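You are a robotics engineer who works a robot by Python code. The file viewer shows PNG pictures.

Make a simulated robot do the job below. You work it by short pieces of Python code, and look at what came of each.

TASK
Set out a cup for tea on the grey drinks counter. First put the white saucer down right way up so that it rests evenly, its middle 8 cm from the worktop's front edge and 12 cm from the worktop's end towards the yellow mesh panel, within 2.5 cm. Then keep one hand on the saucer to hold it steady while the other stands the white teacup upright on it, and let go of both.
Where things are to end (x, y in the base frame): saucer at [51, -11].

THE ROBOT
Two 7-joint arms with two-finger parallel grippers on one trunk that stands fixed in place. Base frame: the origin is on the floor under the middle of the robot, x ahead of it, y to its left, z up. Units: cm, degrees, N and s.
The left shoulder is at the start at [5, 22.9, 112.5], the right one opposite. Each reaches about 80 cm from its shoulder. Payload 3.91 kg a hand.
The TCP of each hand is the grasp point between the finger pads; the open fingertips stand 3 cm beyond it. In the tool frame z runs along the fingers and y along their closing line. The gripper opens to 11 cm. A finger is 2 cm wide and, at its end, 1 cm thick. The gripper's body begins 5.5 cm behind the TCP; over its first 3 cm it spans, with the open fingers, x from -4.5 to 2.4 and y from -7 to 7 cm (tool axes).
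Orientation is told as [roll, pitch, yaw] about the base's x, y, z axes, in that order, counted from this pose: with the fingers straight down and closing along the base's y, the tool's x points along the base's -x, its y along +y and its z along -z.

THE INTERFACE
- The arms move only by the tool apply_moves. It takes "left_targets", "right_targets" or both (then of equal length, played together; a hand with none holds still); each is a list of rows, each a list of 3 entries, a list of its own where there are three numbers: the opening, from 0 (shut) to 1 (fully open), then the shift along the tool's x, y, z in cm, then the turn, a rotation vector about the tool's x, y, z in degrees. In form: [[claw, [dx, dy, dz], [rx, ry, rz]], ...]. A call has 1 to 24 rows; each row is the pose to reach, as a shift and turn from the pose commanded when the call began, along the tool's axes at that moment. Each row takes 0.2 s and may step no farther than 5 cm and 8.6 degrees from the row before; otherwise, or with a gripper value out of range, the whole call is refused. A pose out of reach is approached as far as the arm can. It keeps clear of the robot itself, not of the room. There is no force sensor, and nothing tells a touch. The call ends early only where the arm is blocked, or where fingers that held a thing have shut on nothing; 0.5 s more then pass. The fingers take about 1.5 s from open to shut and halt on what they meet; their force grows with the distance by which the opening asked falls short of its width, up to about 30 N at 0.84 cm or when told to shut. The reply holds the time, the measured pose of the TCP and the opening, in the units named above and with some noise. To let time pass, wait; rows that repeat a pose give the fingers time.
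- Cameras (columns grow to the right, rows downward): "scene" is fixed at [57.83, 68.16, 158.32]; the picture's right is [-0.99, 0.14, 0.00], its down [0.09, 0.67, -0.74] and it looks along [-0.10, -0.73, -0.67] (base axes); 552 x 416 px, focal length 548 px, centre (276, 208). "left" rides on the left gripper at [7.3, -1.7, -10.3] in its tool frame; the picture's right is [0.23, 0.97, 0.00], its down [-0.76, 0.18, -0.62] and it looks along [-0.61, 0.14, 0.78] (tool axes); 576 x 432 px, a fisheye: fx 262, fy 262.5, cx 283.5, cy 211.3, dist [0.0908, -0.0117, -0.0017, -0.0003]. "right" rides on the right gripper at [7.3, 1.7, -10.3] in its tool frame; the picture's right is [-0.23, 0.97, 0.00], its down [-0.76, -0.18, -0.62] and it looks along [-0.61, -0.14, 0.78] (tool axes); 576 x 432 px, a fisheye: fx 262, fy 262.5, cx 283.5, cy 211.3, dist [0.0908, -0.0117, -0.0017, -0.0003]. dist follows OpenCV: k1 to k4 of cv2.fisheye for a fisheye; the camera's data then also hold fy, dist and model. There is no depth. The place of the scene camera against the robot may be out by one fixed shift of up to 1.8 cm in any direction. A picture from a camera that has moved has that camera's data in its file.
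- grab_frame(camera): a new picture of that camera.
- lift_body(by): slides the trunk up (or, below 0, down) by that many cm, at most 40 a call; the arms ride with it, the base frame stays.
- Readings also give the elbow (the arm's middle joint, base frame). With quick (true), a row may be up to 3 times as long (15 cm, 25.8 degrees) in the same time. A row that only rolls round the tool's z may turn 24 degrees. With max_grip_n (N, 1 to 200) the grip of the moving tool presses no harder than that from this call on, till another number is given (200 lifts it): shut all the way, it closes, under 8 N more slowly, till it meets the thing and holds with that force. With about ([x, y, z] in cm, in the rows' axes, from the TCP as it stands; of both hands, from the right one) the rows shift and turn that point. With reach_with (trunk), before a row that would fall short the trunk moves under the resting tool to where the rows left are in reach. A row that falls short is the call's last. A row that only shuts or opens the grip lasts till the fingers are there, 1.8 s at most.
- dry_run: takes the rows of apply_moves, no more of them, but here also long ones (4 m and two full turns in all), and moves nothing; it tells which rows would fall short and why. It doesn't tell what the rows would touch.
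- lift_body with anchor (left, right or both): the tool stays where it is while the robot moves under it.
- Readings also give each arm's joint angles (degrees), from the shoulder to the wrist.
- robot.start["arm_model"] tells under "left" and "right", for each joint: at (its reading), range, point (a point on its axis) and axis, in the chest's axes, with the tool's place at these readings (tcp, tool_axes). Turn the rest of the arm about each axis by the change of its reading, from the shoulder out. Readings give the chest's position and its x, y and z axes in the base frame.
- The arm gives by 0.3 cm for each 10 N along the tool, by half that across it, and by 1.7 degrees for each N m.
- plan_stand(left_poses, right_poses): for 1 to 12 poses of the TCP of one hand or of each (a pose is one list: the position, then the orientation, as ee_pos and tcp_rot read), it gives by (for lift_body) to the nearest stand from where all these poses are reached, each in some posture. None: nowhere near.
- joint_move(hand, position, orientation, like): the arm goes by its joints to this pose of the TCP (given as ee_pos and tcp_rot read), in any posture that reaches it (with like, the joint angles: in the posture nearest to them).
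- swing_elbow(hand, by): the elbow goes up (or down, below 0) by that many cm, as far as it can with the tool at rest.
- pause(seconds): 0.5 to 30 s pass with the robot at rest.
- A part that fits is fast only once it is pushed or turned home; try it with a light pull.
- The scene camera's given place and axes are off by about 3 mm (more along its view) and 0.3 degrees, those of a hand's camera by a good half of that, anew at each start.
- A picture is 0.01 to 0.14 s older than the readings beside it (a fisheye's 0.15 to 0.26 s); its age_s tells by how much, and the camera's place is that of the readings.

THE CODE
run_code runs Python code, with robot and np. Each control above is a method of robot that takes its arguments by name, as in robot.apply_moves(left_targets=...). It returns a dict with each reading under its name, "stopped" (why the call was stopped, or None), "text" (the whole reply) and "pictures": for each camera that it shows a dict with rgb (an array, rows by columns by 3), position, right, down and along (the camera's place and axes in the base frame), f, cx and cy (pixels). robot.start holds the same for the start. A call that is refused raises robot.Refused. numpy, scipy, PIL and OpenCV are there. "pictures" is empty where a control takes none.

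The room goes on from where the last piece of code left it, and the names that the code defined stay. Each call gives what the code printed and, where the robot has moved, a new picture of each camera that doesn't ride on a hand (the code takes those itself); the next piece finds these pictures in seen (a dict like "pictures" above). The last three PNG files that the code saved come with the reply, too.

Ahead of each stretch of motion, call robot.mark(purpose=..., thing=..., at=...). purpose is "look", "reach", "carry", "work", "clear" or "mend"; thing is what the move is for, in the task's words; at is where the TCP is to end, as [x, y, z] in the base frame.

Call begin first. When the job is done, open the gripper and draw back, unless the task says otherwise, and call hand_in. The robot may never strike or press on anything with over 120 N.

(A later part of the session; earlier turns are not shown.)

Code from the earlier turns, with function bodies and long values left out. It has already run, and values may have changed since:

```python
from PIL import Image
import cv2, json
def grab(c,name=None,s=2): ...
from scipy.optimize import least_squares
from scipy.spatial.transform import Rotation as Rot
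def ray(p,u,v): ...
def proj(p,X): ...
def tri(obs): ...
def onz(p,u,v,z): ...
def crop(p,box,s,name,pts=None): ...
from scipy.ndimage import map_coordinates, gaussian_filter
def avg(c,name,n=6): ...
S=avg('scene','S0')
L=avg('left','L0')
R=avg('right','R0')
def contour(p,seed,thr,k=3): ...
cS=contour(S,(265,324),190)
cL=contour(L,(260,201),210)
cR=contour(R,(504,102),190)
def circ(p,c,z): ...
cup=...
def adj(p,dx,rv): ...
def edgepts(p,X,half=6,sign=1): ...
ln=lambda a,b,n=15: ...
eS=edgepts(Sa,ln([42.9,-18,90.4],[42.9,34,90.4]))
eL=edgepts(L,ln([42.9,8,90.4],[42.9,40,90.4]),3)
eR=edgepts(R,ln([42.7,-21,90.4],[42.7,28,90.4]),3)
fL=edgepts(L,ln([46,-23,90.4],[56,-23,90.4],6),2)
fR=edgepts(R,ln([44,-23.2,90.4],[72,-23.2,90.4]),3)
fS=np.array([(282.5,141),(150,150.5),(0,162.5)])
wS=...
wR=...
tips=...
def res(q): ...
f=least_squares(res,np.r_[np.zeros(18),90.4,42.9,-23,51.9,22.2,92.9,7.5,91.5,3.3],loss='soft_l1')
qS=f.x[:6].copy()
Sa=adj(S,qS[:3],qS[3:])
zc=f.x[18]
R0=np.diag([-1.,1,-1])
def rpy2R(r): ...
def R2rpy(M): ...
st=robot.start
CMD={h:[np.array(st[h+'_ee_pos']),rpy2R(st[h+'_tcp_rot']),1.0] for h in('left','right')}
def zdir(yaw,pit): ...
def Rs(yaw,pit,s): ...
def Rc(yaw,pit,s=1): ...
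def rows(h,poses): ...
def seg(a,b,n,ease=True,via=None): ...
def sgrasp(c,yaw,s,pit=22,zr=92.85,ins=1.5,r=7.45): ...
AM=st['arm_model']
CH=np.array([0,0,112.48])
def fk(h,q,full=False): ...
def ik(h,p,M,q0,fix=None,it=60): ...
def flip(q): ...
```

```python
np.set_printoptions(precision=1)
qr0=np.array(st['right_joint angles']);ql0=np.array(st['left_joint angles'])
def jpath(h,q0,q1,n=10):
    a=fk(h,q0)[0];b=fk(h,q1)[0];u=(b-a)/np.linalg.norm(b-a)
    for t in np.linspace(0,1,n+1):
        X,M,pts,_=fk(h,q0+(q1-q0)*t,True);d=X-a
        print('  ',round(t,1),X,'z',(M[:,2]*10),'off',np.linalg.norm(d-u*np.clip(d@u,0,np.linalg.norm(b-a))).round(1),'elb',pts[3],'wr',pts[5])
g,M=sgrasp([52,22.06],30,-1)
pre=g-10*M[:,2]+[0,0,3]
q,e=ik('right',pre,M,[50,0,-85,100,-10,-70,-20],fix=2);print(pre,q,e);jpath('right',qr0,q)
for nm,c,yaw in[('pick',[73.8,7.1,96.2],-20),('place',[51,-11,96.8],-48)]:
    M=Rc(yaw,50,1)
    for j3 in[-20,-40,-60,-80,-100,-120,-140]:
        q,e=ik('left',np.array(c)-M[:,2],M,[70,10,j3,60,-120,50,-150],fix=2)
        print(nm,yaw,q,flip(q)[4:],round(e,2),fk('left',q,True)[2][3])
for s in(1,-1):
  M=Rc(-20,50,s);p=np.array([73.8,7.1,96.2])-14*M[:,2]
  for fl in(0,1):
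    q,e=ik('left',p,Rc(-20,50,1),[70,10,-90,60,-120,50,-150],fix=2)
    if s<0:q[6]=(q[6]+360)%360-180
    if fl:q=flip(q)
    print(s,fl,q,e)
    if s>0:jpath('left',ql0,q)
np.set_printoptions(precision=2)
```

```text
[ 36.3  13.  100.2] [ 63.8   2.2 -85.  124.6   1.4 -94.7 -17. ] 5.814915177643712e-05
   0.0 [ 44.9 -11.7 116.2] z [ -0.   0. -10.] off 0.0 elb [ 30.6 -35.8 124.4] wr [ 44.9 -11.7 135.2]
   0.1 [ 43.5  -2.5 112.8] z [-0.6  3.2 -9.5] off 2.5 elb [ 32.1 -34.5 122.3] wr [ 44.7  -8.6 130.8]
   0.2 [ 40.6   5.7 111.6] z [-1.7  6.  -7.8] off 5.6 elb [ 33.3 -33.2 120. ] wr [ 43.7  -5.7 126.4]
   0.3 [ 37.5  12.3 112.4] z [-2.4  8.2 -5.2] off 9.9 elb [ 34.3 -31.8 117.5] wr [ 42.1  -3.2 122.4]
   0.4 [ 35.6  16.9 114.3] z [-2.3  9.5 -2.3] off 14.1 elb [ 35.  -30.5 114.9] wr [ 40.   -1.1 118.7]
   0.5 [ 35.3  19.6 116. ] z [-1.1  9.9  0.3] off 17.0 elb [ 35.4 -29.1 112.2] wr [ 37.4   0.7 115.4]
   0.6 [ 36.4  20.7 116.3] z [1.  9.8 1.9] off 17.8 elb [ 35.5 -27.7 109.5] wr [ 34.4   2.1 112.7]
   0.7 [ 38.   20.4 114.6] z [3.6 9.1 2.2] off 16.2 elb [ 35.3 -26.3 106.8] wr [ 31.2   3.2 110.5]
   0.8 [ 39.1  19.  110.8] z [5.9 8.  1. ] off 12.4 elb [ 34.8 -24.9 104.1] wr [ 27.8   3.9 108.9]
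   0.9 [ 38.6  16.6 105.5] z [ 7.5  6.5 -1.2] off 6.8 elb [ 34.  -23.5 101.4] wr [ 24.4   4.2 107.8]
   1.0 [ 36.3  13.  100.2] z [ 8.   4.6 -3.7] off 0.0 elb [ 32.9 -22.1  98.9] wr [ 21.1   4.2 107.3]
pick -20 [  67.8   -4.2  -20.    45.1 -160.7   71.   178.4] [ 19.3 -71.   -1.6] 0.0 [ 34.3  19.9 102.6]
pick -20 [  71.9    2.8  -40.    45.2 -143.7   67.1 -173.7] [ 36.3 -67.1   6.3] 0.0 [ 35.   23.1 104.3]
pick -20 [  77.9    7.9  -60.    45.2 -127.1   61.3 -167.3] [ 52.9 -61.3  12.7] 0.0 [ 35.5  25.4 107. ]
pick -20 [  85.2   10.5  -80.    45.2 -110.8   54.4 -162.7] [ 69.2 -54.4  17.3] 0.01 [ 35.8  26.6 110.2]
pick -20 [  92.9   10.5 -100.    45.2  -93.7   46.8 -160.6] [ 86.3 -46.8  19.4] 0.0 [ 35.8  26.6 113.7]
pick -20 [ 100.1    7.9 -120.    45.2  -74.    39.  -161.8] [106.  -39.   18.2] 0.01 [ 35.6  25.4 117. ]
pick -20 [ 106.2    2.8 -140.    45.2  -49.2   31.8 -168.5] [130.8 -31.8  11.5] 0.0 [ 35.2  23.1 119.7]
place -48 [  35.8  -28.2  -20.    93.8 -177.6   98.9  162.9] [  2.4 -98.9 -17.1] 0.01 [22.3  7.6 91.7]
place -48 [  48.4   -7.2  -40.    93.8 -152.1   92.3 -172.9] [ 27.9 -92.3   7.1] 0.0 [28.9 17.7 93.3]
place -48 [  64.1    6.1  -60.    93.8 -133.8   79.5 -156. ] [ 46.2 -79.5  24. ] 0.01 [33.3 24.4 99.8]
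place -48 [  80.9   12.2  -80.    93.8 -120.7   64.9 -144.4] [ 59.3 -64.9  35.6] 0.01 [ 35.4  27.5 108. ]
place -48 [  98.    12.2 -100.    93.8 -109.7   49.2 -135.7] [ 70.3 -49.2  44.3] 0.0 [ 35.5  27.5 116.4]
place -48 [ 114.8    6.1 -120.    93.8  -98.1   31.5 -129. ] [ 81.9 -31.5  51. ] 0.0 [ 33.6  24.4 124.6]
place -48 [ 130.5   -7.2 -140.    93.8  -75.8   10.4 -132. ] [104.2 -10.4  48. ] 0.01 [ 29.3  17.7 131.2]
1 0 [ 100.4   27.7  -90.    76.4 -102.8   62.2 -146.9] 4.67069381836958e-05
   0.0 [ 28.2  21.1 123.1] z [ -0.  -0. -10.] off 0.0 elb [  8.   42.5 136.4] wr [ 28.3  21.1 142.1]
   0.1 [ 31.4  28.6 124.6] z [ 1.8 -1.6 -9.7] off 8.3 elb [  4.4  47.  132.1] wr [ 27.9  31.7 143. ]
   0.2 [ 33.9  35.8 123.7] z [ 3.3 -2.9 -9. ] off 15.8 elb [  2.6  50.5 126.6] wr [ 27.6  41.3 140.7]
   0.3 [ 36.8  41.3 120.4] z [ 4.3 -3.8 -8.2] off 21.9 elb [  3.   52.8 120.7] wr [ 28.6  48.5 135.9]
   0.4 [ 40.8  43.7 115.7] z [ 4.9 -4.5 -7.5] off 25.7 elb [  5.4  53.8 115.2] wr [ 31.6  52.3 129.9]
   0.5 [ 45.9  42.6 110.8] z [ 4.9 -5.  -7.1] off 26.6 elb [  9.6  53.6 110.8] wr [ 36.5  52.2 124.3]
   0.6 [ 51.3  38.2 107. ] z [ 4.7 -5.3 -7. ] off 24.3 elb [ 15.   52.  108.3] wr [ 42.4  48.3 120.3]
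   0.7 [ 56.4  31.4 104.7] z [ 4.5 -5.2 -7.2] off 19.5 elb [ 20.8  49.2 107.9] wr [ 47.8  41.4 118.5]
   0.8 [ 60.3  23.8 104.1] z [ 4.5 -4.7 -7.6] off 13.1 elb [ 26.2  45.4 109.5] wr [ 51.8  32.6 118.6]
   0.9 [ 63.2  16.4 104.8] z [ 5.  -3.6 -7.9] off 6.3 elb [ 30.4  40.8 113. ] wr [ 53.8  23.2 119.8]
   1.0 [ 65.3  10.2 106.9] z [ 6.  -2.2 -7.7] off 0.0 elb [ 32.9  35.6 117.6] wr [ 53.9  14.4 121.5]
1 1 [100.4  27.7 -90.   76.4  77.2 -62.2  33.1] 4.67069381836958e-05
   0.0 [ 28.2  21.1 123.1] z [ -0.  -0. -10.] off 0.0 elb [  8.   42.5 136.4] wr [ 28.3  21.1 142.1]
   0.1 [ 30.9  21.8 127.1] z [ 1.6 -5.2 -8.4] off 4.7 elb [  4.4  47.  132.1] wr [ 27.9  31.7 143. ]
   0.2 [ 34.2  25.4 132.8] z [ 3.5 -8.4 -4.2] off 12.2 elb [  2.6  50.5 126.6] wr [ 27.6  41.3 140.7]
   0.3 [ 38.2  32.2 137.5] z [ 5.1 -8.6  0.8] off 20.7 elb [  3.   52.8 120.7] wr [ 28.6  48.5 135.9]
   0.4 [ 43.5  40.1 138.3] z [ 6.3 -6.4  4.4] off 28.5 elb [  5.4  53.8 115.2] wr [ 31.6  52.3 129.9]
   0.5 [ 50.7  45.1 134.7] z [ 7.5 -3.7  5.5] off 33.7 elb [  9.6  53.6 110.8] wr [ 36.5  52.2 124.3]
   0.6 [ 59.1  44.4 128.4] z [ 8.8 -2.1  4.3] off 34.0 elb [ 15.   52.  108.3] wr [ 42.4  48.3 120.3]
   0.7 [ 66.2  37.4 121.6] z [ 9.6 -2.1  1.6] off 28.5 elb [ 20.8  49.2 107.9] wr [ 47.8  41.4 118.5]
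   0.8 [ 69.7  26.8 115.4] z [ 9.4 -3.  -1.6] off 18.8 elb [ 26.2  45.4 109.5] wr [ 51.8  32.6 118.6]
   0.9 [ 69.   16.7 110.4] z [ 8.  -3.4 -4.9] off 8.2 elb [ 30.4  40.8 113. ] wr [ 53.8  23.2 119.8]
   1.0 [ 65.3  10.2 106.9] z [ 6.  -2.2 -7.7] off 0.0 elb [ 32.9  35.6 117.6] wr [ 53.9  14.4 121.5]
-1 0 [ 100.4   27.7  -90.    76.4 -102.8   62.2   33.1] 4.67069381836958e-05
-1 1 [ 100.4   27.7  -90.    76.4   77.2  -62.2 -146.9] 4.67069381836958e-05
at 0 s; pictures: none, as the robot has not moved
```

```python
from scipy.spatial import cKDTree
def box(x,y,z,s=.5):
    g=np.meshgrid(*[np.linspace(a,b,max(2,int(abs(b-a)/s)+1)) for a,b in(x,y,z)]);return np.stack([k.ravel() for k in g],1)
def hand(h,p,M,w):
    o=[]
    for s in(1,-1):
        o+=[box((-1,1),(s*w/2,s*(w/2+1)),(0.5,3)),box((-1,1),(s*w/2,s*(w/2+1.6)),(-5.5,.5))]
    cy=1.7 if h=='right' else -1.7
    o+=[box((-2.4,2.4),(-7,7),(-8.5,-5.5),1),box((-4.8,3),(-6,6),(-13.5,-7.5),1),box((-4,4),(-4,4),(-23,-13.5),2),box((3,9.5),(cy-2,cy+2),(-14,-9),1)]
    return np.vstack(o)@M.T+p
TL=cKDTree(hand('left',*CMD['left'][:2],11))
np.set_printoptions(precision=1)
for pre in[(36.3,13,100.2),(36,10,100),(36,7,101),(37,4,103),(37,0,105)]:
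  for j3 in(-70,-85):
    q,e=ik('right',np.array(pre),M:=Rs(30,22,-1),[50,0,j3,100,-10,-70,-20],fix=2)
    dl=[];dc=[]
    for t in np.linspace(0,1,31):
        H=hand('right',*fk('right',qr0+(q-qr0)*t),11)
        dl.append(TL.query(H)[0].min());dc.append(np.hypot(np.maximum(42.8-H[:,0],0),np.maximum(H[:,2]-90.9,0)).min())
    print(pre,q,round(min(dl),1),round(min(dc),1))
np.set_printoptions(precision=2)
```

```text
(36.3, 13, 100.2) [ 37.8  -3.7 -70.  124.6 -13.9 -91.8 -44.3] 2.0 5.6
(36.3, 13, 100.2) [ 63.9   2.2 -85.  124.6   1.5 -94.8 -16.9] 1.1 5.6
(36, 10, 100) [ 38.7   2.1 -70.  130.3 -11.6 -92.7 -42.8] 2.0 5.6
(36, 10, 100) [ 63.3   7.6 -85.  130.3   1.4 -95.  -16.9] 1.3 5.7
(36, 7, 101) [ 43.9   8.2 -70.  135.8  -5.9 -94.9 -38.7] 0.5 6.4
(36, 7, 101) [ 67.1  13.3 -85.  135.8   5.1 -95.  -14.6] 0.3 6.5
(37, 4, 103) [ 54.4  16.  -70.  139.7   4.7 -95.1 -31. ] 0.1 7.0
(37, 4, 103) [ 75.2  20.5 -85.  139.7  12.8 -91.9 -10.4] 0.1 7.0
(37, 0, 105) [ 63.9  26.3 -70.  145.6  15.1 -93.1 -23.9] 0.1 8.6
(37, 0, 105) [ 82.6  30.  -85.  145.6  19.8 -87.8  -7.4] 0.1 8.6
at 0 s; pictures: none, as the robot has not moved
```

```python
np.set_printoptions(precision=1)
preR=np.array([36.3,13,99.5]);MR=Rs(30,22,-1)
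qR,_=ik('right',preR,MR,[50,0,-80,100,-10,-70,-20],fix=2);print(qR)
for p,pit in[((46,34,120),60),((44,35,119),60),((48,32,122),55)]:
    M=Rc(-20,pit,1);q,e=ik('left',np.array(p,float),M,[90,45,-80,90,-90,80,-140],fix=2)
    print(p,q,round(e,2));jpath('left',ql0,q,5)
    pts=fk('left',q,True)[2];TL=cKDTree(hand('left',np.array(p),M,11));TA=cKDTree(np.vstack([ln(pts[1],pts[3]),ln(pts[3],pts[5])]))
    Hs=[hand('right',*fk('right',qr0+(qR-qr0)*t),11) for t in np.linspace(0,1,21)]
    print('clear',min(TL.query(H)[0].min() for H in Hs),min(TA.query(H)[0].min() for H in Hs))
np.set_printoptions(precision=2)
```

```text
[ 53.4   1.4 -80.  124.3  -5.2 -93.7 -26.7]
(46, 34, 120) [ 118.8   68.1  -80.    99.4  -79.8   94.9 -165. ] 0.0
   0.0 [ 28.2  21.1 123.1] z [ -0.  -0. -10.] off 0.0 elb [  8.   42.5 136.4] wr [ 28.3  21.1 142.1]
   0.2 [ 29.   33.1 125.3] z [ 2.5 -1.4 -9.6] off 9.8 elb [  0.4  48.2 130. ] wr [ 24.3  35.9 143.5]
   0.4 [ 30.   41.2 122.4] z [ 3.9 -2.8 -8.8] off 15.3 elb [ -1.1  52.1 121.3] wr [ 22.6  46.6 139. ]
   0.6 [ 34.6  42.8 118.3] z [ 4.3 -3.8 -8.2] off 14.0 elb [  3.4  53.8 114.9] wr [ 26.5  50.  133.9]
   0.8 [ 41.   39.  117.2] z [ 4.2 -3.7 -8.3] off 7.6 elb [ 10.8  53.4 114.1] wr [ 33.   45.9 133. ]
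   1.0 [ 46.  34. 120.] z [ 4.7 -1.7 -8.7] off 0.0 elb [ 16.6  50.9 119.2] wr [ 37.1  37.3 136.5]
clear 4.8074886352605475 20.364113444161415
(44, 35, 119) [ 119.    72.6  -80.   103.7  -78.9   95.  -165. ] 0.0
   0.0 [ 28.2  21.1 123.1] z [ -0.  -0. -10.] off 0.0 elb [  8.   42.5 136.4] wr [ 28.3  21.1 142.1]
   0.2 [ 28.7  32.8 125.1] z [ 2.4 -1.2 -9.6] off 9.2 elb [  0.2  47.9 130.3] wr [ 24.2  35.2 143.4]
   0.4 [ 29.3  40.8 122.3] z [ 3.8 -2.5 -8.9] off 14.2 elb [ -1.7  51.7 121.9] wr [ 22.1  45.6 139.2]
   0.6 [ 33.3  42.6 118.2] z [ 4.3 -3.5 -8.3] off 12.9 elb [  2.1  53.7 115.4] wr [ 25.2  49.3 134.1]
   0.8 [ 39.1  39.5 116.8] z [ 4.3 -3.4 -8.4] off 6.9 elb [  8.8  53.7 113.9] wr [ 31.   46.  132.7]
   1.0 [ 44.  35. 119.] z [ 4.7 -1.7 -8.7] off 0.0 elb [ 14.6  51.9 118.2] wr [ 35.1  38.3 135.5]
clear 5.124483901086443 20.364113444161415
(48, 32, 122) [ 119.7   64.8  -80.    97.6  -81.2   90.7 -163.4] 0.0
   0.0 [ 28.2  21.1 123.1] z [ -0.  -0. -10.] off 0.0 elb [  8.   42.5 136.4] wr [ 28.3  21.1 142.1]
   0.2 [ 29.3  33.2 125.5] z [ 2.7 -1.6 -9.5] off 10.4 elb [  0.4  48.4 129.7] wr [ 24.2  36.3 143.5]
   0.4 [ 30.9  41.3 122.7] z [ 4.3 -3.1 -8.5] off 16.4 elb [ -0.6  52.3 120.8] wr [ 22.8  47.1 138.9]
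   0.6 [ 36.1  42.4 119. ] z [ 4.7 -4.1 -7.8] off 15.2 elb [  4.4  53.9 114.5] wr [ 27.2  50.1 133.8]
   0.8 [ 42.9  37.8 118.5] z [ 4.7 -3.9 -7.9] off 8.3 elb [ 12.2  53.1 114.3] wr [ 33.9  45.3 133.5]
   1.0 [ 48.  32. 122.] z [ 5.4 -2.  -8.2] off 0.0 elb [ 17.8  50.1 120.2] wr [ 37.8  35.7 137.6]
clear 5.034730937986442 20.364113444161415
at 0 s; pictures: none, as the robot has not moved
```

```python
def show(r):
    print('stopped',r['stopped'],'t',r['clock'],'chest',r['chest position'])
    for h in('left','right'):print(h,r[h+'_ee_pos'],r[h+'_tcp_rot'],r[h+'_grip_width'],r[h+'_joint angles'],'cmd',CMD[h][0],R2rpy(CMD[h][1]))
def jm(h,p,M,q):
    r=robot.joint_move(hand=h,position=[float(a) for a in p],orientation=R2rpy(M).tolist(),like=[float(a) for a in q])
    CMD[h][0]=np.array(p,float);CMD[h][1]=M;show(r);return r
pL=np.array([43.,35.5,120]);ML=Rc(-30,55,1)
q,e=ik('left',pL,ML,[110,65,-80,100,-80,90,-150],fix=2);print(q,e)
robot.mark(purpose='reach',thing='white teacup',at=pL.tolist())
r=jm('left',pL,ML,q)
if r['stopped'] is None:
    robot.mark(purpose='reach',thing='white saucer',at=[44.3,17.7,93.4])
    r=jm('right',preR,MR,qR)
    grab('left','L1');grab('right','R1')
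```

```text
[ 120.33   76.65  -80.    103.5   -73.26   91.14 -177.02] 0.0019494557798769678
stopped None t 4.6 chest [-0.09, -0.07, 112.34]
left [42.96, 35.47, 119.97] [0.0, -35.1, -30.1] 10.98 [-11.3, 108.1, 42.1, 103.4, 117.9, -78.3, -2.5] cmd [ 43.   35.5 120. ] [ -0. -35. -30.]
right [44.95, -11.7, 116.28] [0.1, 0.0, -0.2] 11.0 [114.5, 28.2, -82.5, 86.1, -68.6, 109.7, -116.9] cmd [ 44.93 -11.69 116.24] [0. 0. 0.]
stopped None t 9.8 chest [-0.09, -0.06, 112.34]
left [42.98, 35.47, 119.94] [0.0, -35.1, -30.1] 10.98 [-11.3, 108.1, 42.1, 103.5, 117.9, -78.3, -2.5] cmd [ 43.   35.5 120. ] [ -0. -35. -30.]
right [36.17, 13.1, 99.33] [-68.2, 0.2, 119.9] 11.0 [71.5, 2.6, -91.1, 124.3, 5.1, -94.0, -7.9] cmd [36.3 13.  99.5] [-68.   0. 120.]
at 10 s; pictures: scene, L1.png, R1.png
```

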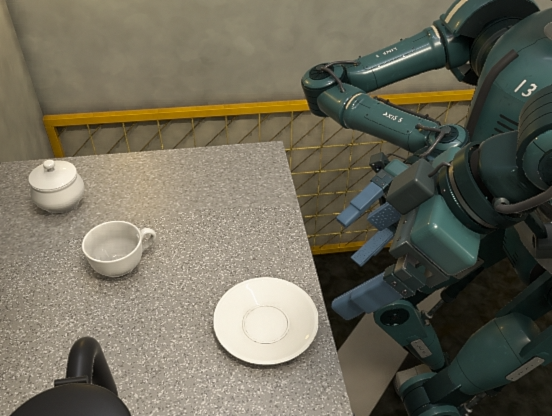

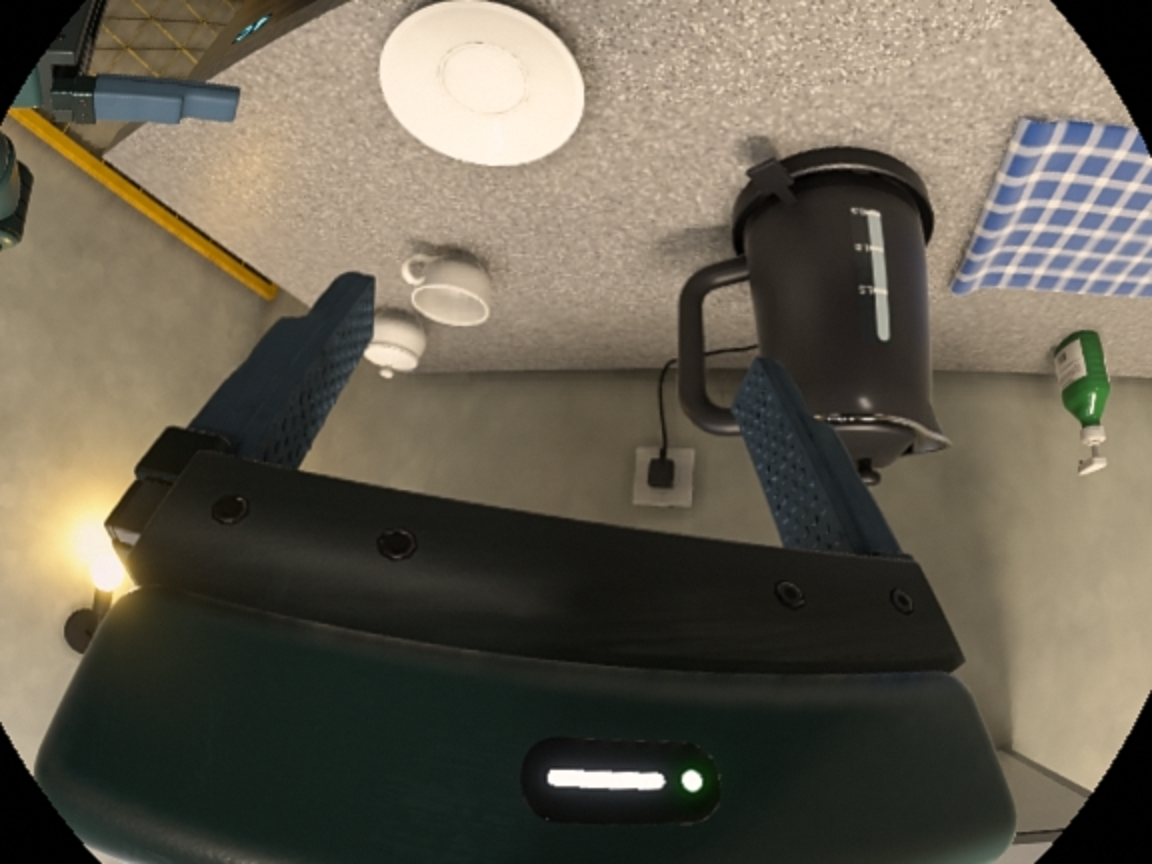

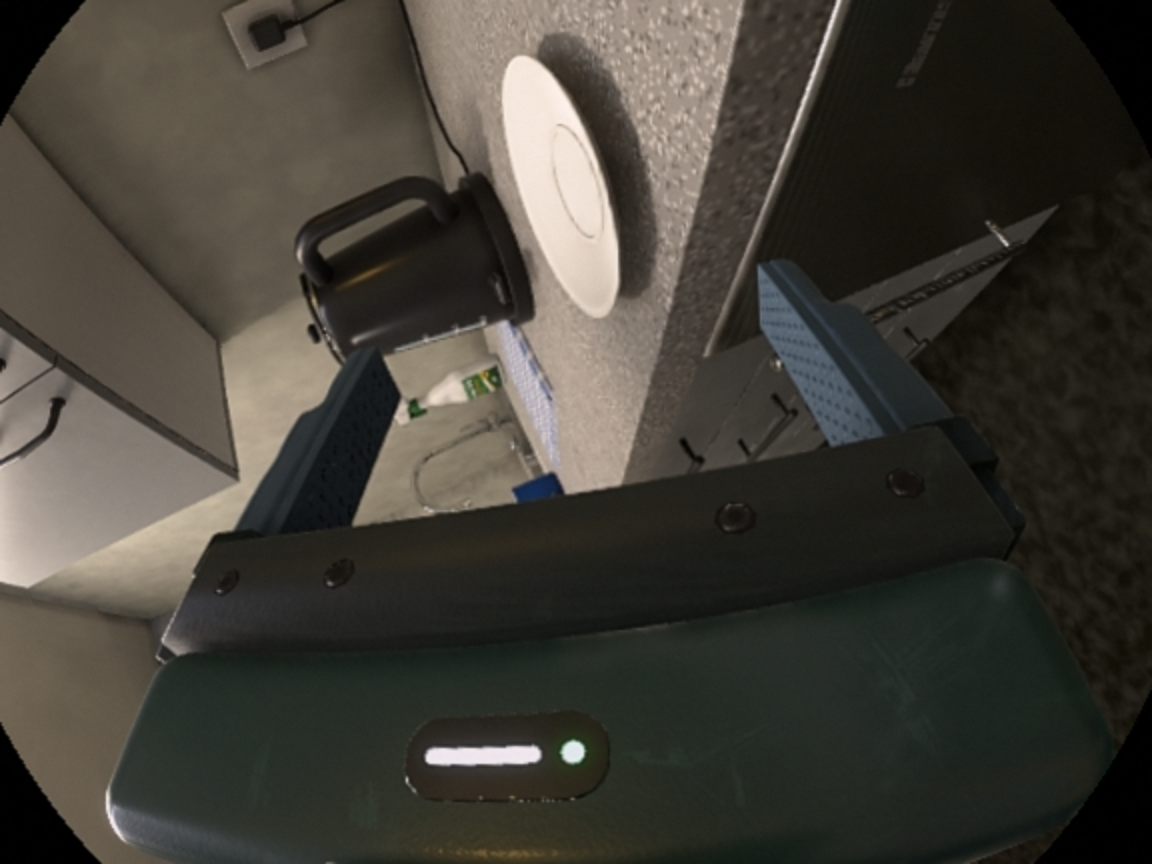

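```python
L1=avg('left','L1');R1=avg('right','R1')
def adjc(p,q):
    A=np.stack([p['right'],p['down'],p['along']],1);return adj(p,A@q[:3],A@q[3:6])
def ring(c,r,z,a0=0,a1=360,n=36):
    a=np.radians(np.linspace(a0,a1,n,endpoint=False));return np.stack([c[0]+r*np.cos(a),c[1]+r*np.sin(a),z+0*a],1)
cR1=contour(R1,(280,90),175,2);cL1=contour(L1,(241,40),205);cL1=cL1[cL1[:,1]>2]
eR1=edgepts(R1,ln([42.8,11.5,90.9],[42.8,30,90.9],12),8)
wR1=np.array([(558,124),(552,140),(557,175),(572,215),(592,238),(603,220),(597,180),(580,142)])/2
def res(q):
    s=adj(S,q[0:3],q[3:6]);l=adjc(L,q[6:12]);r=adjc(R,q[12:18]);l1=adjc(L1,q[6:12]);r1=adjc(R1,q[12:18])
    zc,ex,ey,sx,sy,sz,sr,wz,wr=q[18:27];o=[]
    for p,e in[(s,eS),(l,eL),(r,eR),(r1,eR1)]: o+=[(onz(p,*a,zc)[0]-ex)/.12 for a in e]
    for p,e in[(s,fS),(l,fL),(r,fR)]: o+=[(onz(p,*a,zc)[1]-ey)/.25 for a in e]
    for p,e,sg in[(s,cS[::5],.08),(l,cL[::4],.08),(r,cR[::4],.08),(l1,cL1[::4],.06),(r1,cR1[::3],.04)]:
        for a in e:
            oo,d=ray(p,*a);X=ring((sx,sy),sr-.2,sz,n=720)-oo
            o.append((np.linalg.norm(np.cross(X,d),axis=1).min()-.2)/sg)
    for p,e in[(s,wS),(r,wR),(r1,wR1)]: o+=[(np.hypot(*(onz(p,*a,wz)[:2]-[sx,sy]))-wr)/.15 for a in e]
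    for X,uv in tips:o+=list((proj(s,np.array(X))[0]-uv)/1.5)
    o+=list(q[0:3]/1.2)+list(q[3:6]/.25)+list(q[6:18]/.17)
    return np.array(o)
def tor(p,e,c,r,z):
    o=[];X=ring(c,r,z,n=720)-p['position']
    for a in e:
        oo,d=ray(p,*a);sgn=np.sign(np.hypot(*(onz(p,*a,z)[:2]-c))-r)
        o.append(sgn*np.linalg.norm(np.cross(X,d),axis=1).min())
    return np.array(o)
def res(q):
    s=adj(S,q[0:3],q[3:6]);l=adjc(L,q[6:12]);r=adjc(R,q[12:18]);l1=adjc(L1,q[6:12]);r1=adjc(R1,q[12:18])
    zc,ex,ey,sx,sy,sz,sr,wz,wr,th=q[18:28];o=[]
    for p,e in[(s,eS),(l,eL),(r,eR),(r1,eR1)]: o+=[(onz(p,*a,zc)[0]-ex)/.12 for a in e]
    for p,e in[(s,fS),(l,fL),(r,fR)]: o+=[(onz(p,*a,zc)[1]-ey)/.25 for a in e]
    for p,e,sg in[(s,cS[::5],.08),(l,cL[::4],.08),(r,cR[::4],.08),(l1,cL1[::4],.06),(r1,cR1[::3],.04)]:
        o+=list((tor(p,e,np.array([sx,sy]),sr-th,sz)-th)/sg)
    for p,e in[(s,wS),(r,wR),(r1,wR1)]: o+=[(np.hypot(*(onz(p,*a,wz)[:2]-[sx,sy]))-wr)/.15 for a in e]
    for X,uv in tips:o+=list((proj(s,np.array(X))[0]-uv)/1.5)
    o+=list(q[0:3]/1.2)+list(q[3:6]/.25)+list(q[6:18]/.17)
    return np.array(o)
f2=least_squares(res,np.r_[f.x[:6],np.zeros(12),f.x[18:],.2],loss='soft_l1',max_nfev=25)
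print(f2.x[:18].reshape(3,6),f2.x[18:],np.sqrt(np.diag(np.linalg.inv(f2.jac.T@f2.jac)))[18:],np.std(f2.fun))
crop(R1,(230,10,400,180),6,'a',np.vstack([cR1,eR1,wR1]));crop(L1,(185,110,265,175),12,'b')
def tipsof(h,r,w):
    p=np.array(r[h+'_ee_pos']);M=rpy2R(r[h+'_tcp_rot'])
    return np.array([[x,s*(w/2+t),z] for s in(1,-1) for x in(1,-1) for t in(0,1) for z in(3,2,1,0)])@M.T+p
crop(R1,(140,110,460,240),4,'c',proj(adjc(R1,f2.x[12:18]),tipsof('right',r,11)))
```

```text
[[-0.32  0.14 -1.44  0.12  0.33 -0.01]
 [-0.09 -0.02  0.17 -0.01 -0.2   0.16]
 [-0.03 -0.02  0.4  -0.1   0.17  0.24]] [ 91.    42.81 -22.96  51.98  21.92  93.08   7.43  91.56   3.25   0.03] [0.09 0.04 0.08 0.06 0.09 0.07 0.02 0.08 0.03 0.01] 0.5280690654948547
at 10 s; pictures: a.png, b.png, c.png
```

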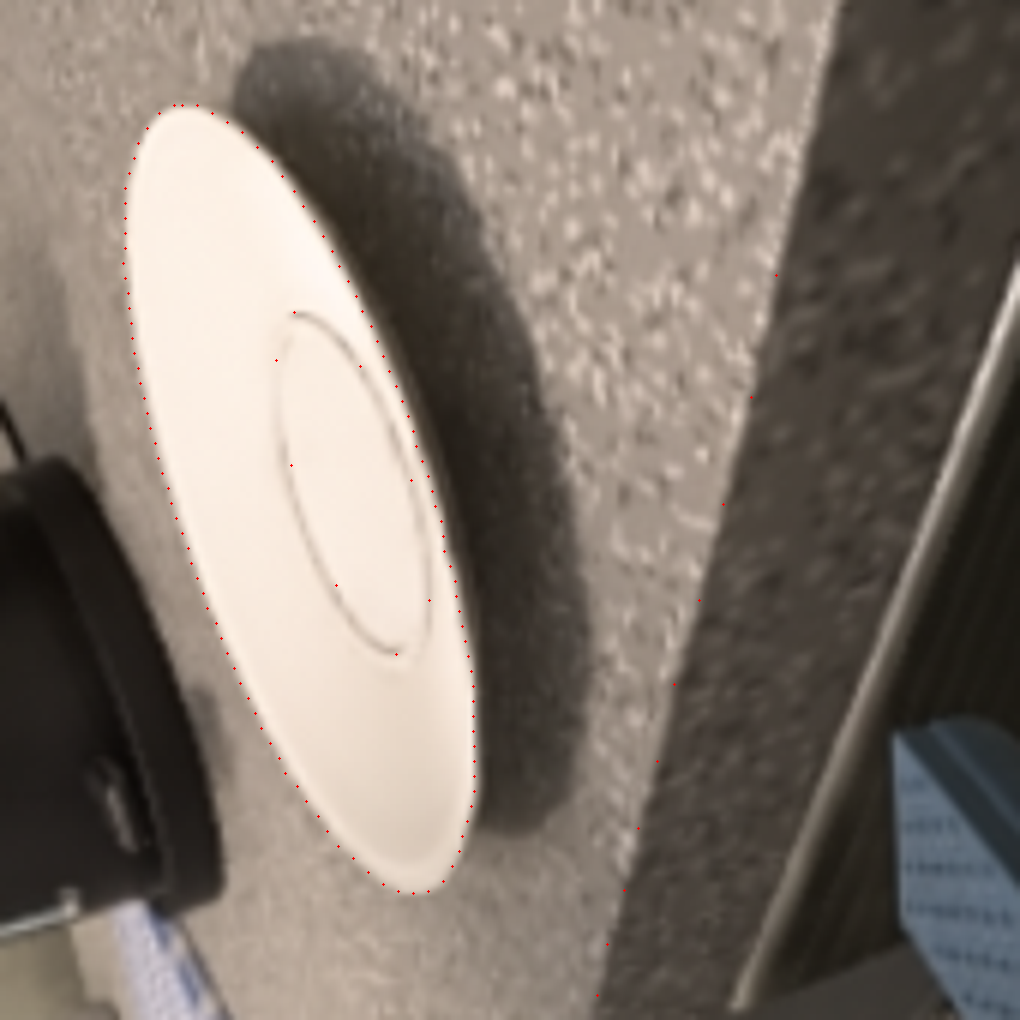

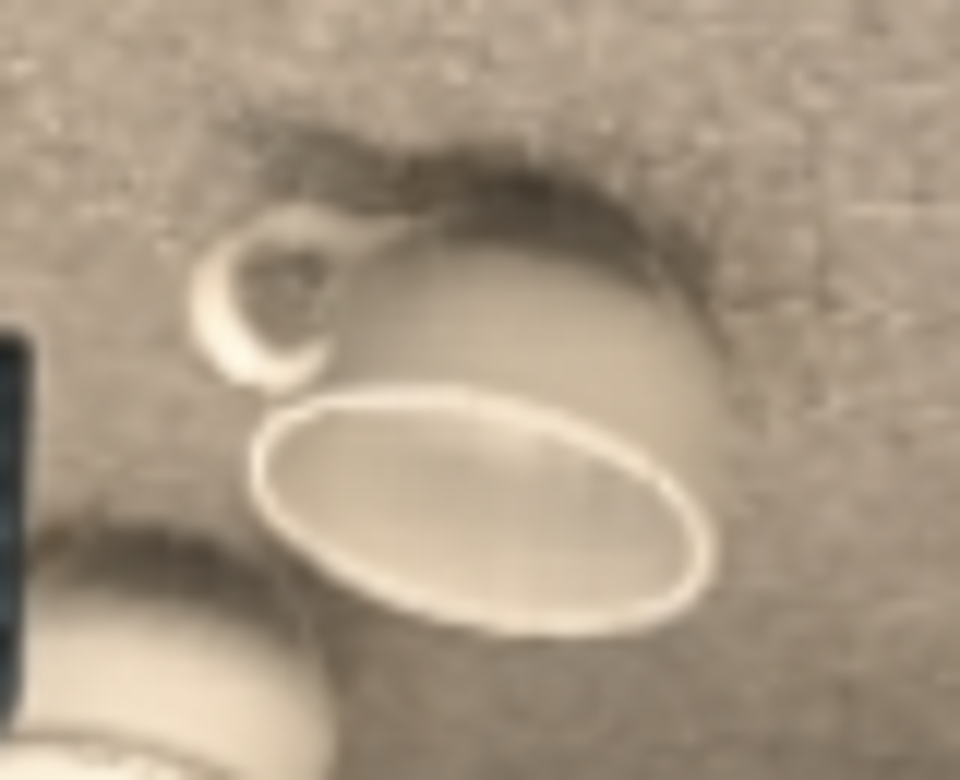

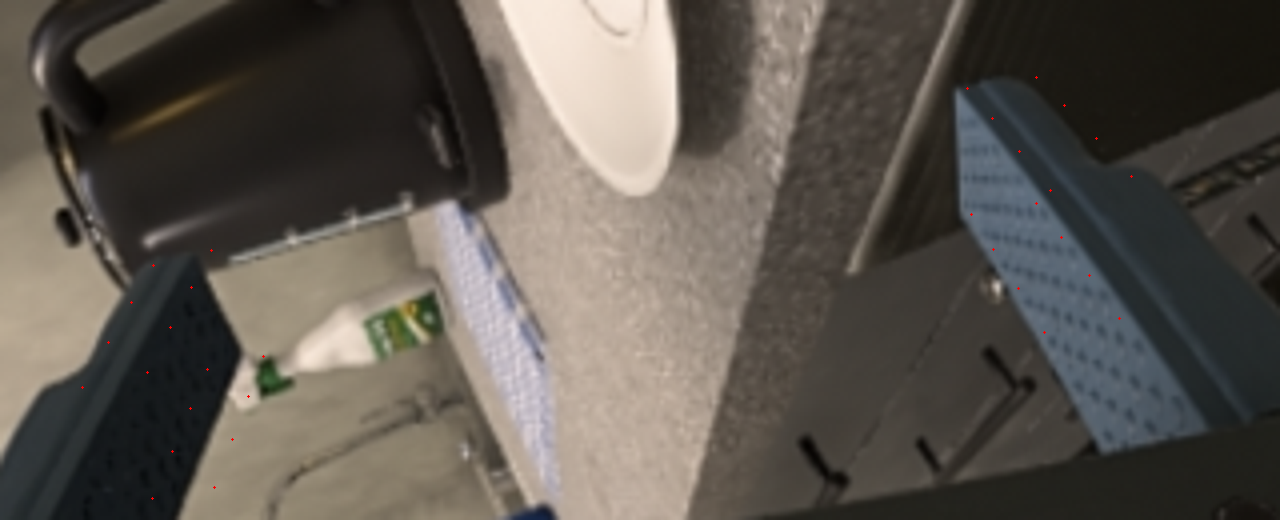

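```python
rd=[robot.grab_frame(camera='scene') for _ in range(1)]
print(rd[0].keys())
wR1=np.array([(295,312),(277,400),(284,470),(305,545),(345,620),(400,660),(432,600),(422,500),(395,420),(350,345)])/6+[230,10]
camT={'right':dict(R,position=np.array([7.3,1.7,-10.3])),'left':dict(L,position=np.array([7.3,-1.7,-10.3]))}
for h,p in(('right',R),('left',L)):
    M=rpy2R(st[h+'_tcp_rot'])
    print(h,M.T@(p['position']-st[h+'_ee_pos']),[(M.T@p[k]).round(4).tolist() for k in('right','down','along')])
camT['right'].update(position=np.array([7.33,1.67,-10.32]),right=np.array([-.2262,.9741,0]),down=np.array([-.7622,-.177,-.6226]),along=np.array([-.6065,-.1409,.7825]))
camT['left'].update(position=np.array([7.33,-1.67,-10.32]),right=np.array([.2262,.9741,0]),down=np.array([-.7622,.177,-.6226]),along=np.array([-.6065,.1409,.7825]))
ft={'right':np.array([(379,132),(380,163.75),(189.25,174),(200.5,199.25)]),'left':np.array([(378,178.5),(366,204),(187.5,138.5),(187,169)])}
FT=np.array([(1,5.5,3),(-1,5.5,3),(1,-5.5,3),(-1,-5.5,3)])
for h in ft:print(h,(proj(camT[h],FT)-ft[h]).round(1).tolist())
cupL=np.array([(250,465),(275,415),(350,388),(450,385),(560,410),(650,455),(705,510),(718,560),(690,608),(610,635),(510,635),(400,607),(310,558),(262,508)])/12+[185,110]
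def res3(q):
    o=list(res(q[:28]))
    for h,k in(('left',6),('right',12)):o+=list(((proj(adjc(camT[h],q[k:k+6]),FT)-ft[h])/.8).ravel())
    for p,e in[(adj(S,q[0:3],q[3:6]),cup),(adjc(L1,q[6:12]),cupL)]:o+=list((tor(p,e,q[28:30],q[31]-.15,q[30])-.15)/.1)
    return np.array(o)
f3=least_squares(res3,np.r_[f2.x,73.8,7.1,96.3,4.44],loss='soft_l1',max_nfev=25)
print(f3.x[:18].reshape(3,6),f3.x[18:],np.sqrt(np.diag(np.linalg.inv(f3.jac.T@f3.jac)))[18:],np.std(f3.fun))
for h,k in(('left',6),('right',12)):print((proj(adjc(camT[h],f3.x[k:k+6]),FT)-ft[h]).round(1).tolist())
```

```text
dict_keys(['stopped', 'text', 'taken', 'pictures'])
right [  7.35   1.63 -10.31] [[-0.2245, 0.9745, 0.0027], [-0.7626, -0.174, -0.623], [-0.6067, -0.1418, 0.7822]]
left [  7.33  -1.69 -10.3 ] [[0.2253, 0.9743, -0.0022], [-0.763, 0.1751, -0.6224], [-0.6059, 0.1419, 0.7828]]
right [[-2.0, 4.1], [-1.8, 3.3], [2.3, 0.8], [3.8, 1.5]]
left [[-2.6, -3.7], [-3.3, -3.2], [2.5, -2.4], [1.8, -2.0]]
[[-0.46  0.11 -1.32  0.18  0.19 -0.04]
 [ 0.04 -0.24  0.25 -0.2  -0.35  0.07]
 [-0.03  0.09  0.45  0.12  0.16  0.25]] [ 90.99  42.8  -22.96  51.97  21.92  93.08   7.42  91.61   3.3    0.03  73.5    7.78  97.29   4.36] [0.06 0.03 0.07 0.04 0.04 0.04 0.01 0.05 0.03 0.01 0.11 0.12 0.1  0.03] 0.6088584285648471
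[[-0.1, -1.4], [-1.1, -0.7], [1.6, -0.2], [1.2, 0.6]]
[[0.1, 0.3], [0.2, 0.5], [-0.7, -0.9], [1.3, 0.6]]
at 10 s; pictures: none, as the robot has not moved
```

```python
QC={'left':f3.x[6:12],'right':f3.x[12:18]};qS=f3.x[:6]
def cam(c,name,n=4):
    p=avg(c,name,n);p=adj(p,qS[:3],qS[3:]) if c=='scene' else adjc(p,QC[c])
    im=Image.fromarray(p['rgb']);im.resize((im.width*2,im.height*2),Image.BICUBIC).save(name+'.png');return p
def go(left=None,right=None,**kw):
    a={}
    if left:a['left_targets']=rows('left',left)
    if right:a['right_targets']=rows('right',right)
    r=robot.apply_moves(**a,**kw)
    for h,ps in(('left',left),('right',right)):
        if ps:CMD[h]=[np.array(ps[-1][0],float),ps[-1][1],ps[-1][2]]
    show(r)
    if r['stopped'] or 'short' in r['text']:print(r['text'])
    return r
SC=np.array([51.97,21.92])
g,M=sgrasp(SC,30,-1,zr=93.0,r=7.42);d,_=sgrasp([50.9,-11],30,-1,zr=93.0,r=7.42)
pre=[g-3*M[:,2]+[0,0,.6],M,1.8/11]
ps=seg(CMD['right'],pre,9)
for i,p in enumerate(ps):p[2]=max(1.8/11,1-(i+1)*.14)
print(robot.dry_run(right_targets=rows('right',ps+[[g,M,0],[g+[0,0,3],M,0]]+seg([g+[0,0,3],M,0],[d+[0,0,3],M,0],9)+[[d,M,0],[d-7*M[:,2],M,.3]]))['text'])
```

```text
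right hand would fall short: row 22 (row 22: joint 4 at its end (1 is at the shoulder); short by 3.3 cm and 0.0 degrees; the last pose is in reach with the trunk moved by 5.0 cm; with reach_with the robot looks for a place from which the rows are in reach)
at 10 s; pictures: scene
```

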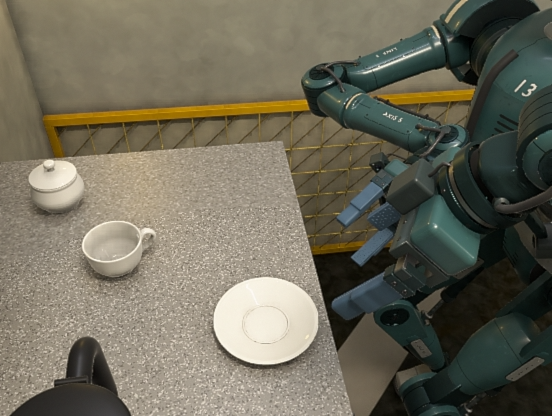

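```python
robot.mark(purpose='reach',thing='white saucer',at=g.round(1).tolist())
r=go(right=ps)
R2=cam('right','R2')
crop(R2,(220,0,400,230),5,'a',proj(R2,np.vstack([ring(SC,7.42,93.08,n=72),ring(SC,3.3,91.0),tipsof('right',r,r['right_grip_width']),ln([42.8,12,91],[42.8,30,91])])))
crop(R2,(220,0,400,230),5,'b')
```

```text
stopped None t 11.9 chest [-0.09, -0.06, 112.34]
left [42.99, 35.47, 119.94] [0.0, -35.1, -30.1] 10.98 [-11.3, 108.1, 42.1, 103.5, 117.9, -78.3, -2.5] cmd [ 43.   35.5 120. ] [ -0. -35. -30.]
right [41.87, 16.14, 95.35] [-68.2, 0.2, 120.0] 1.84 [69.2, 1.7, -93.2, 109.4, 2.1, -79.9, -7.9] cmd [41.93 16.12 95.29] [-68.   0. 120.]
at 12 s; pictures: scene, R2.png, a.png, b.png
```

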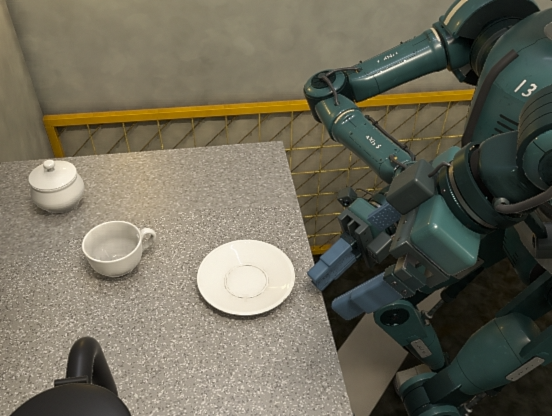

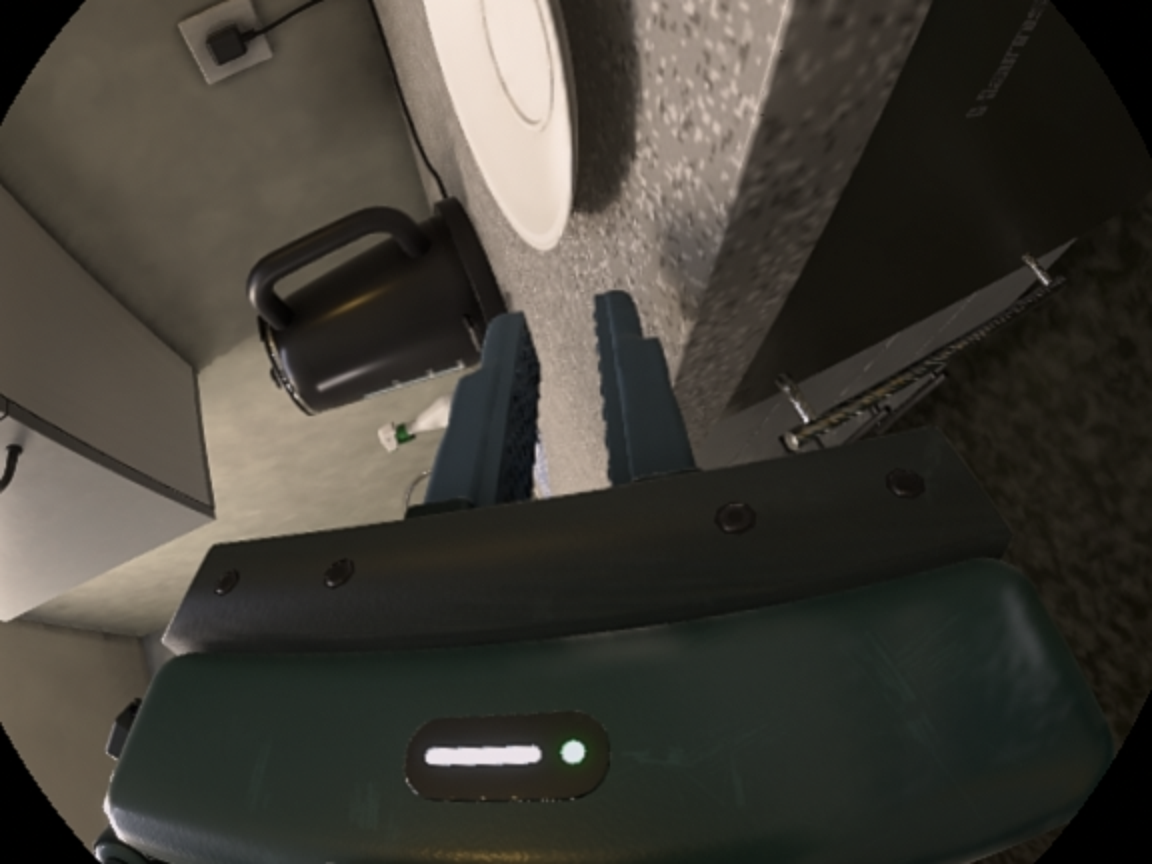

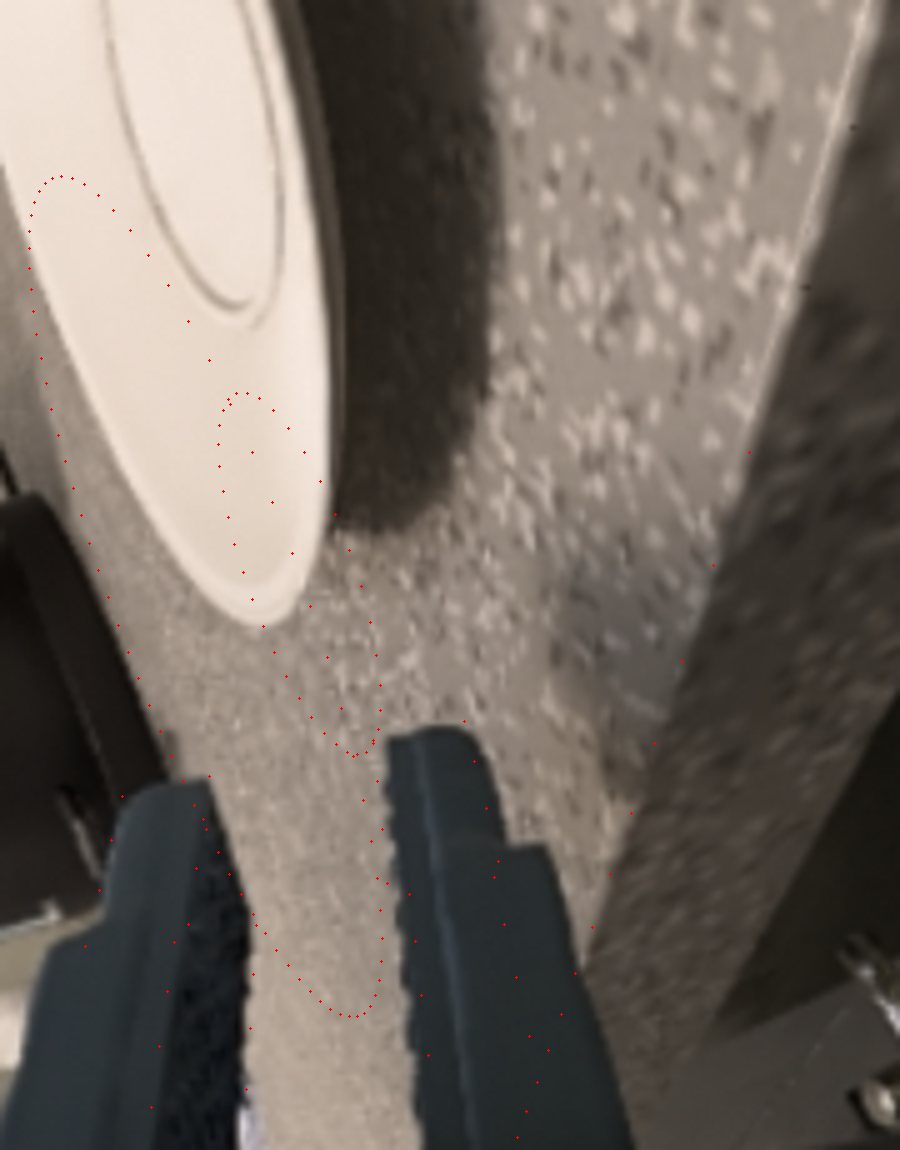

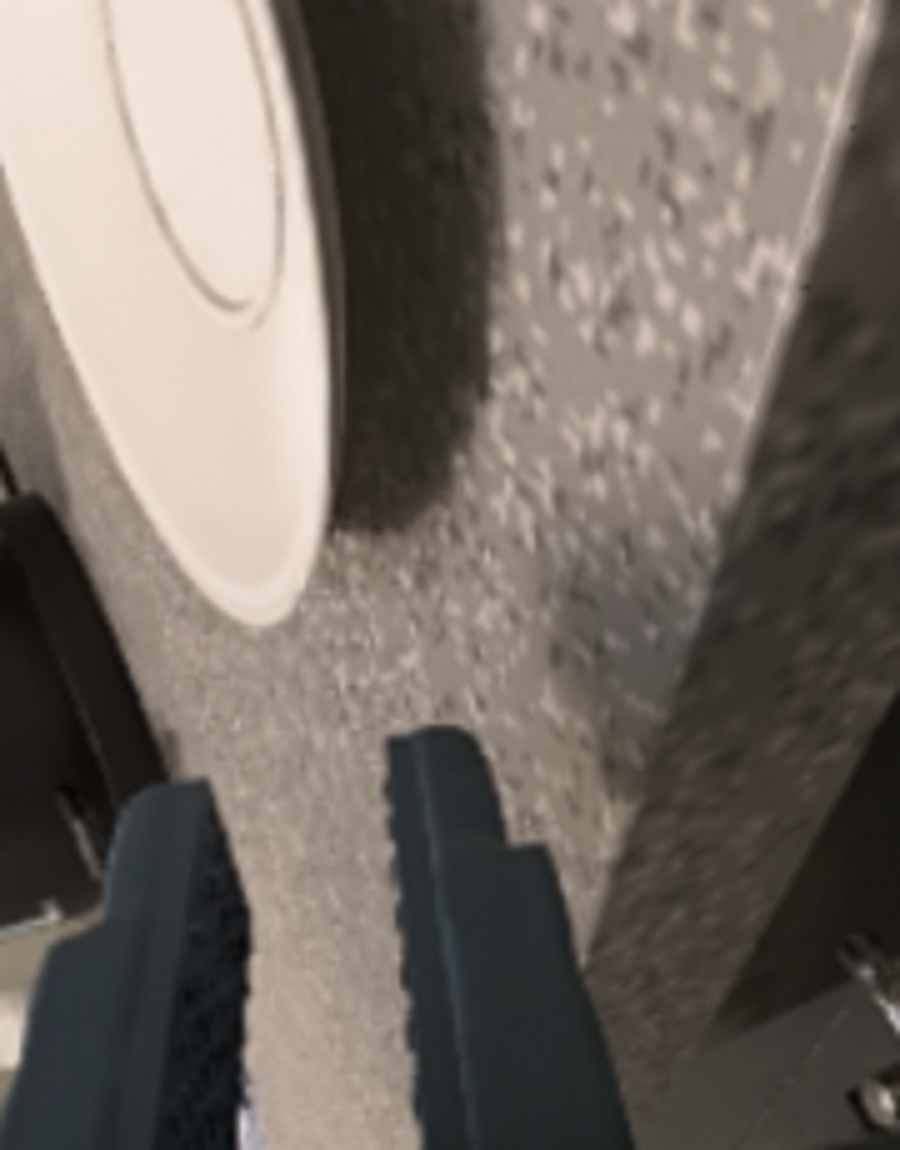

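```python
S2=cam('scene','S2');L2=cam('left','L2')
c=contour(S2,(245,278),190);print('scene',circ(S2,c,93.08))
def findsaucer(p,c0,thr,k=3,z=93.08):
    uv=proj(p,np.array([c0[0],c0[1],z]))[0];c=contour(p,(uv[0],max(uv[1],6)),thr,k);return c[c[:,1]>3]
c0=circ(S2,c,93.08)[0]
cl=findsaucer(L2,c0,205);print('left',circ(L2,cl,93.08))
cr=contour(R2,(260,70),170,2);cr=cr[cr[:,1]>3]
for z in(92.9,93,93.1,93.2):print('right',z,circ(R2,cr,z))
crop(S2,(70,205,350,330),4,'a',proj(S2,np.vstack([ring(c0,7.42,93.08),ring((73.5,7.78),4.36,97.3)])))
```

```text
scene (array([53.95, 13.64,  7.43]), np.float64(0.036))
left (array([53.93, 13.64,  7.38]), np.float64(0.039))
right 92.9 (array([53.93, 13.91,  7.34]), np.float64(0.043))
right 93 (array([53.56, 13.72,  7.18]), np.float64(0.042))
right 93.1 (array([53.19, 13.53,  7.03]), np.float64(0.041))
right 93.2 (array([52.83, 13.34,  6.87]), np.float64(0.04))
at 12 s; pictures: S2.png, L2.png, a.png
```

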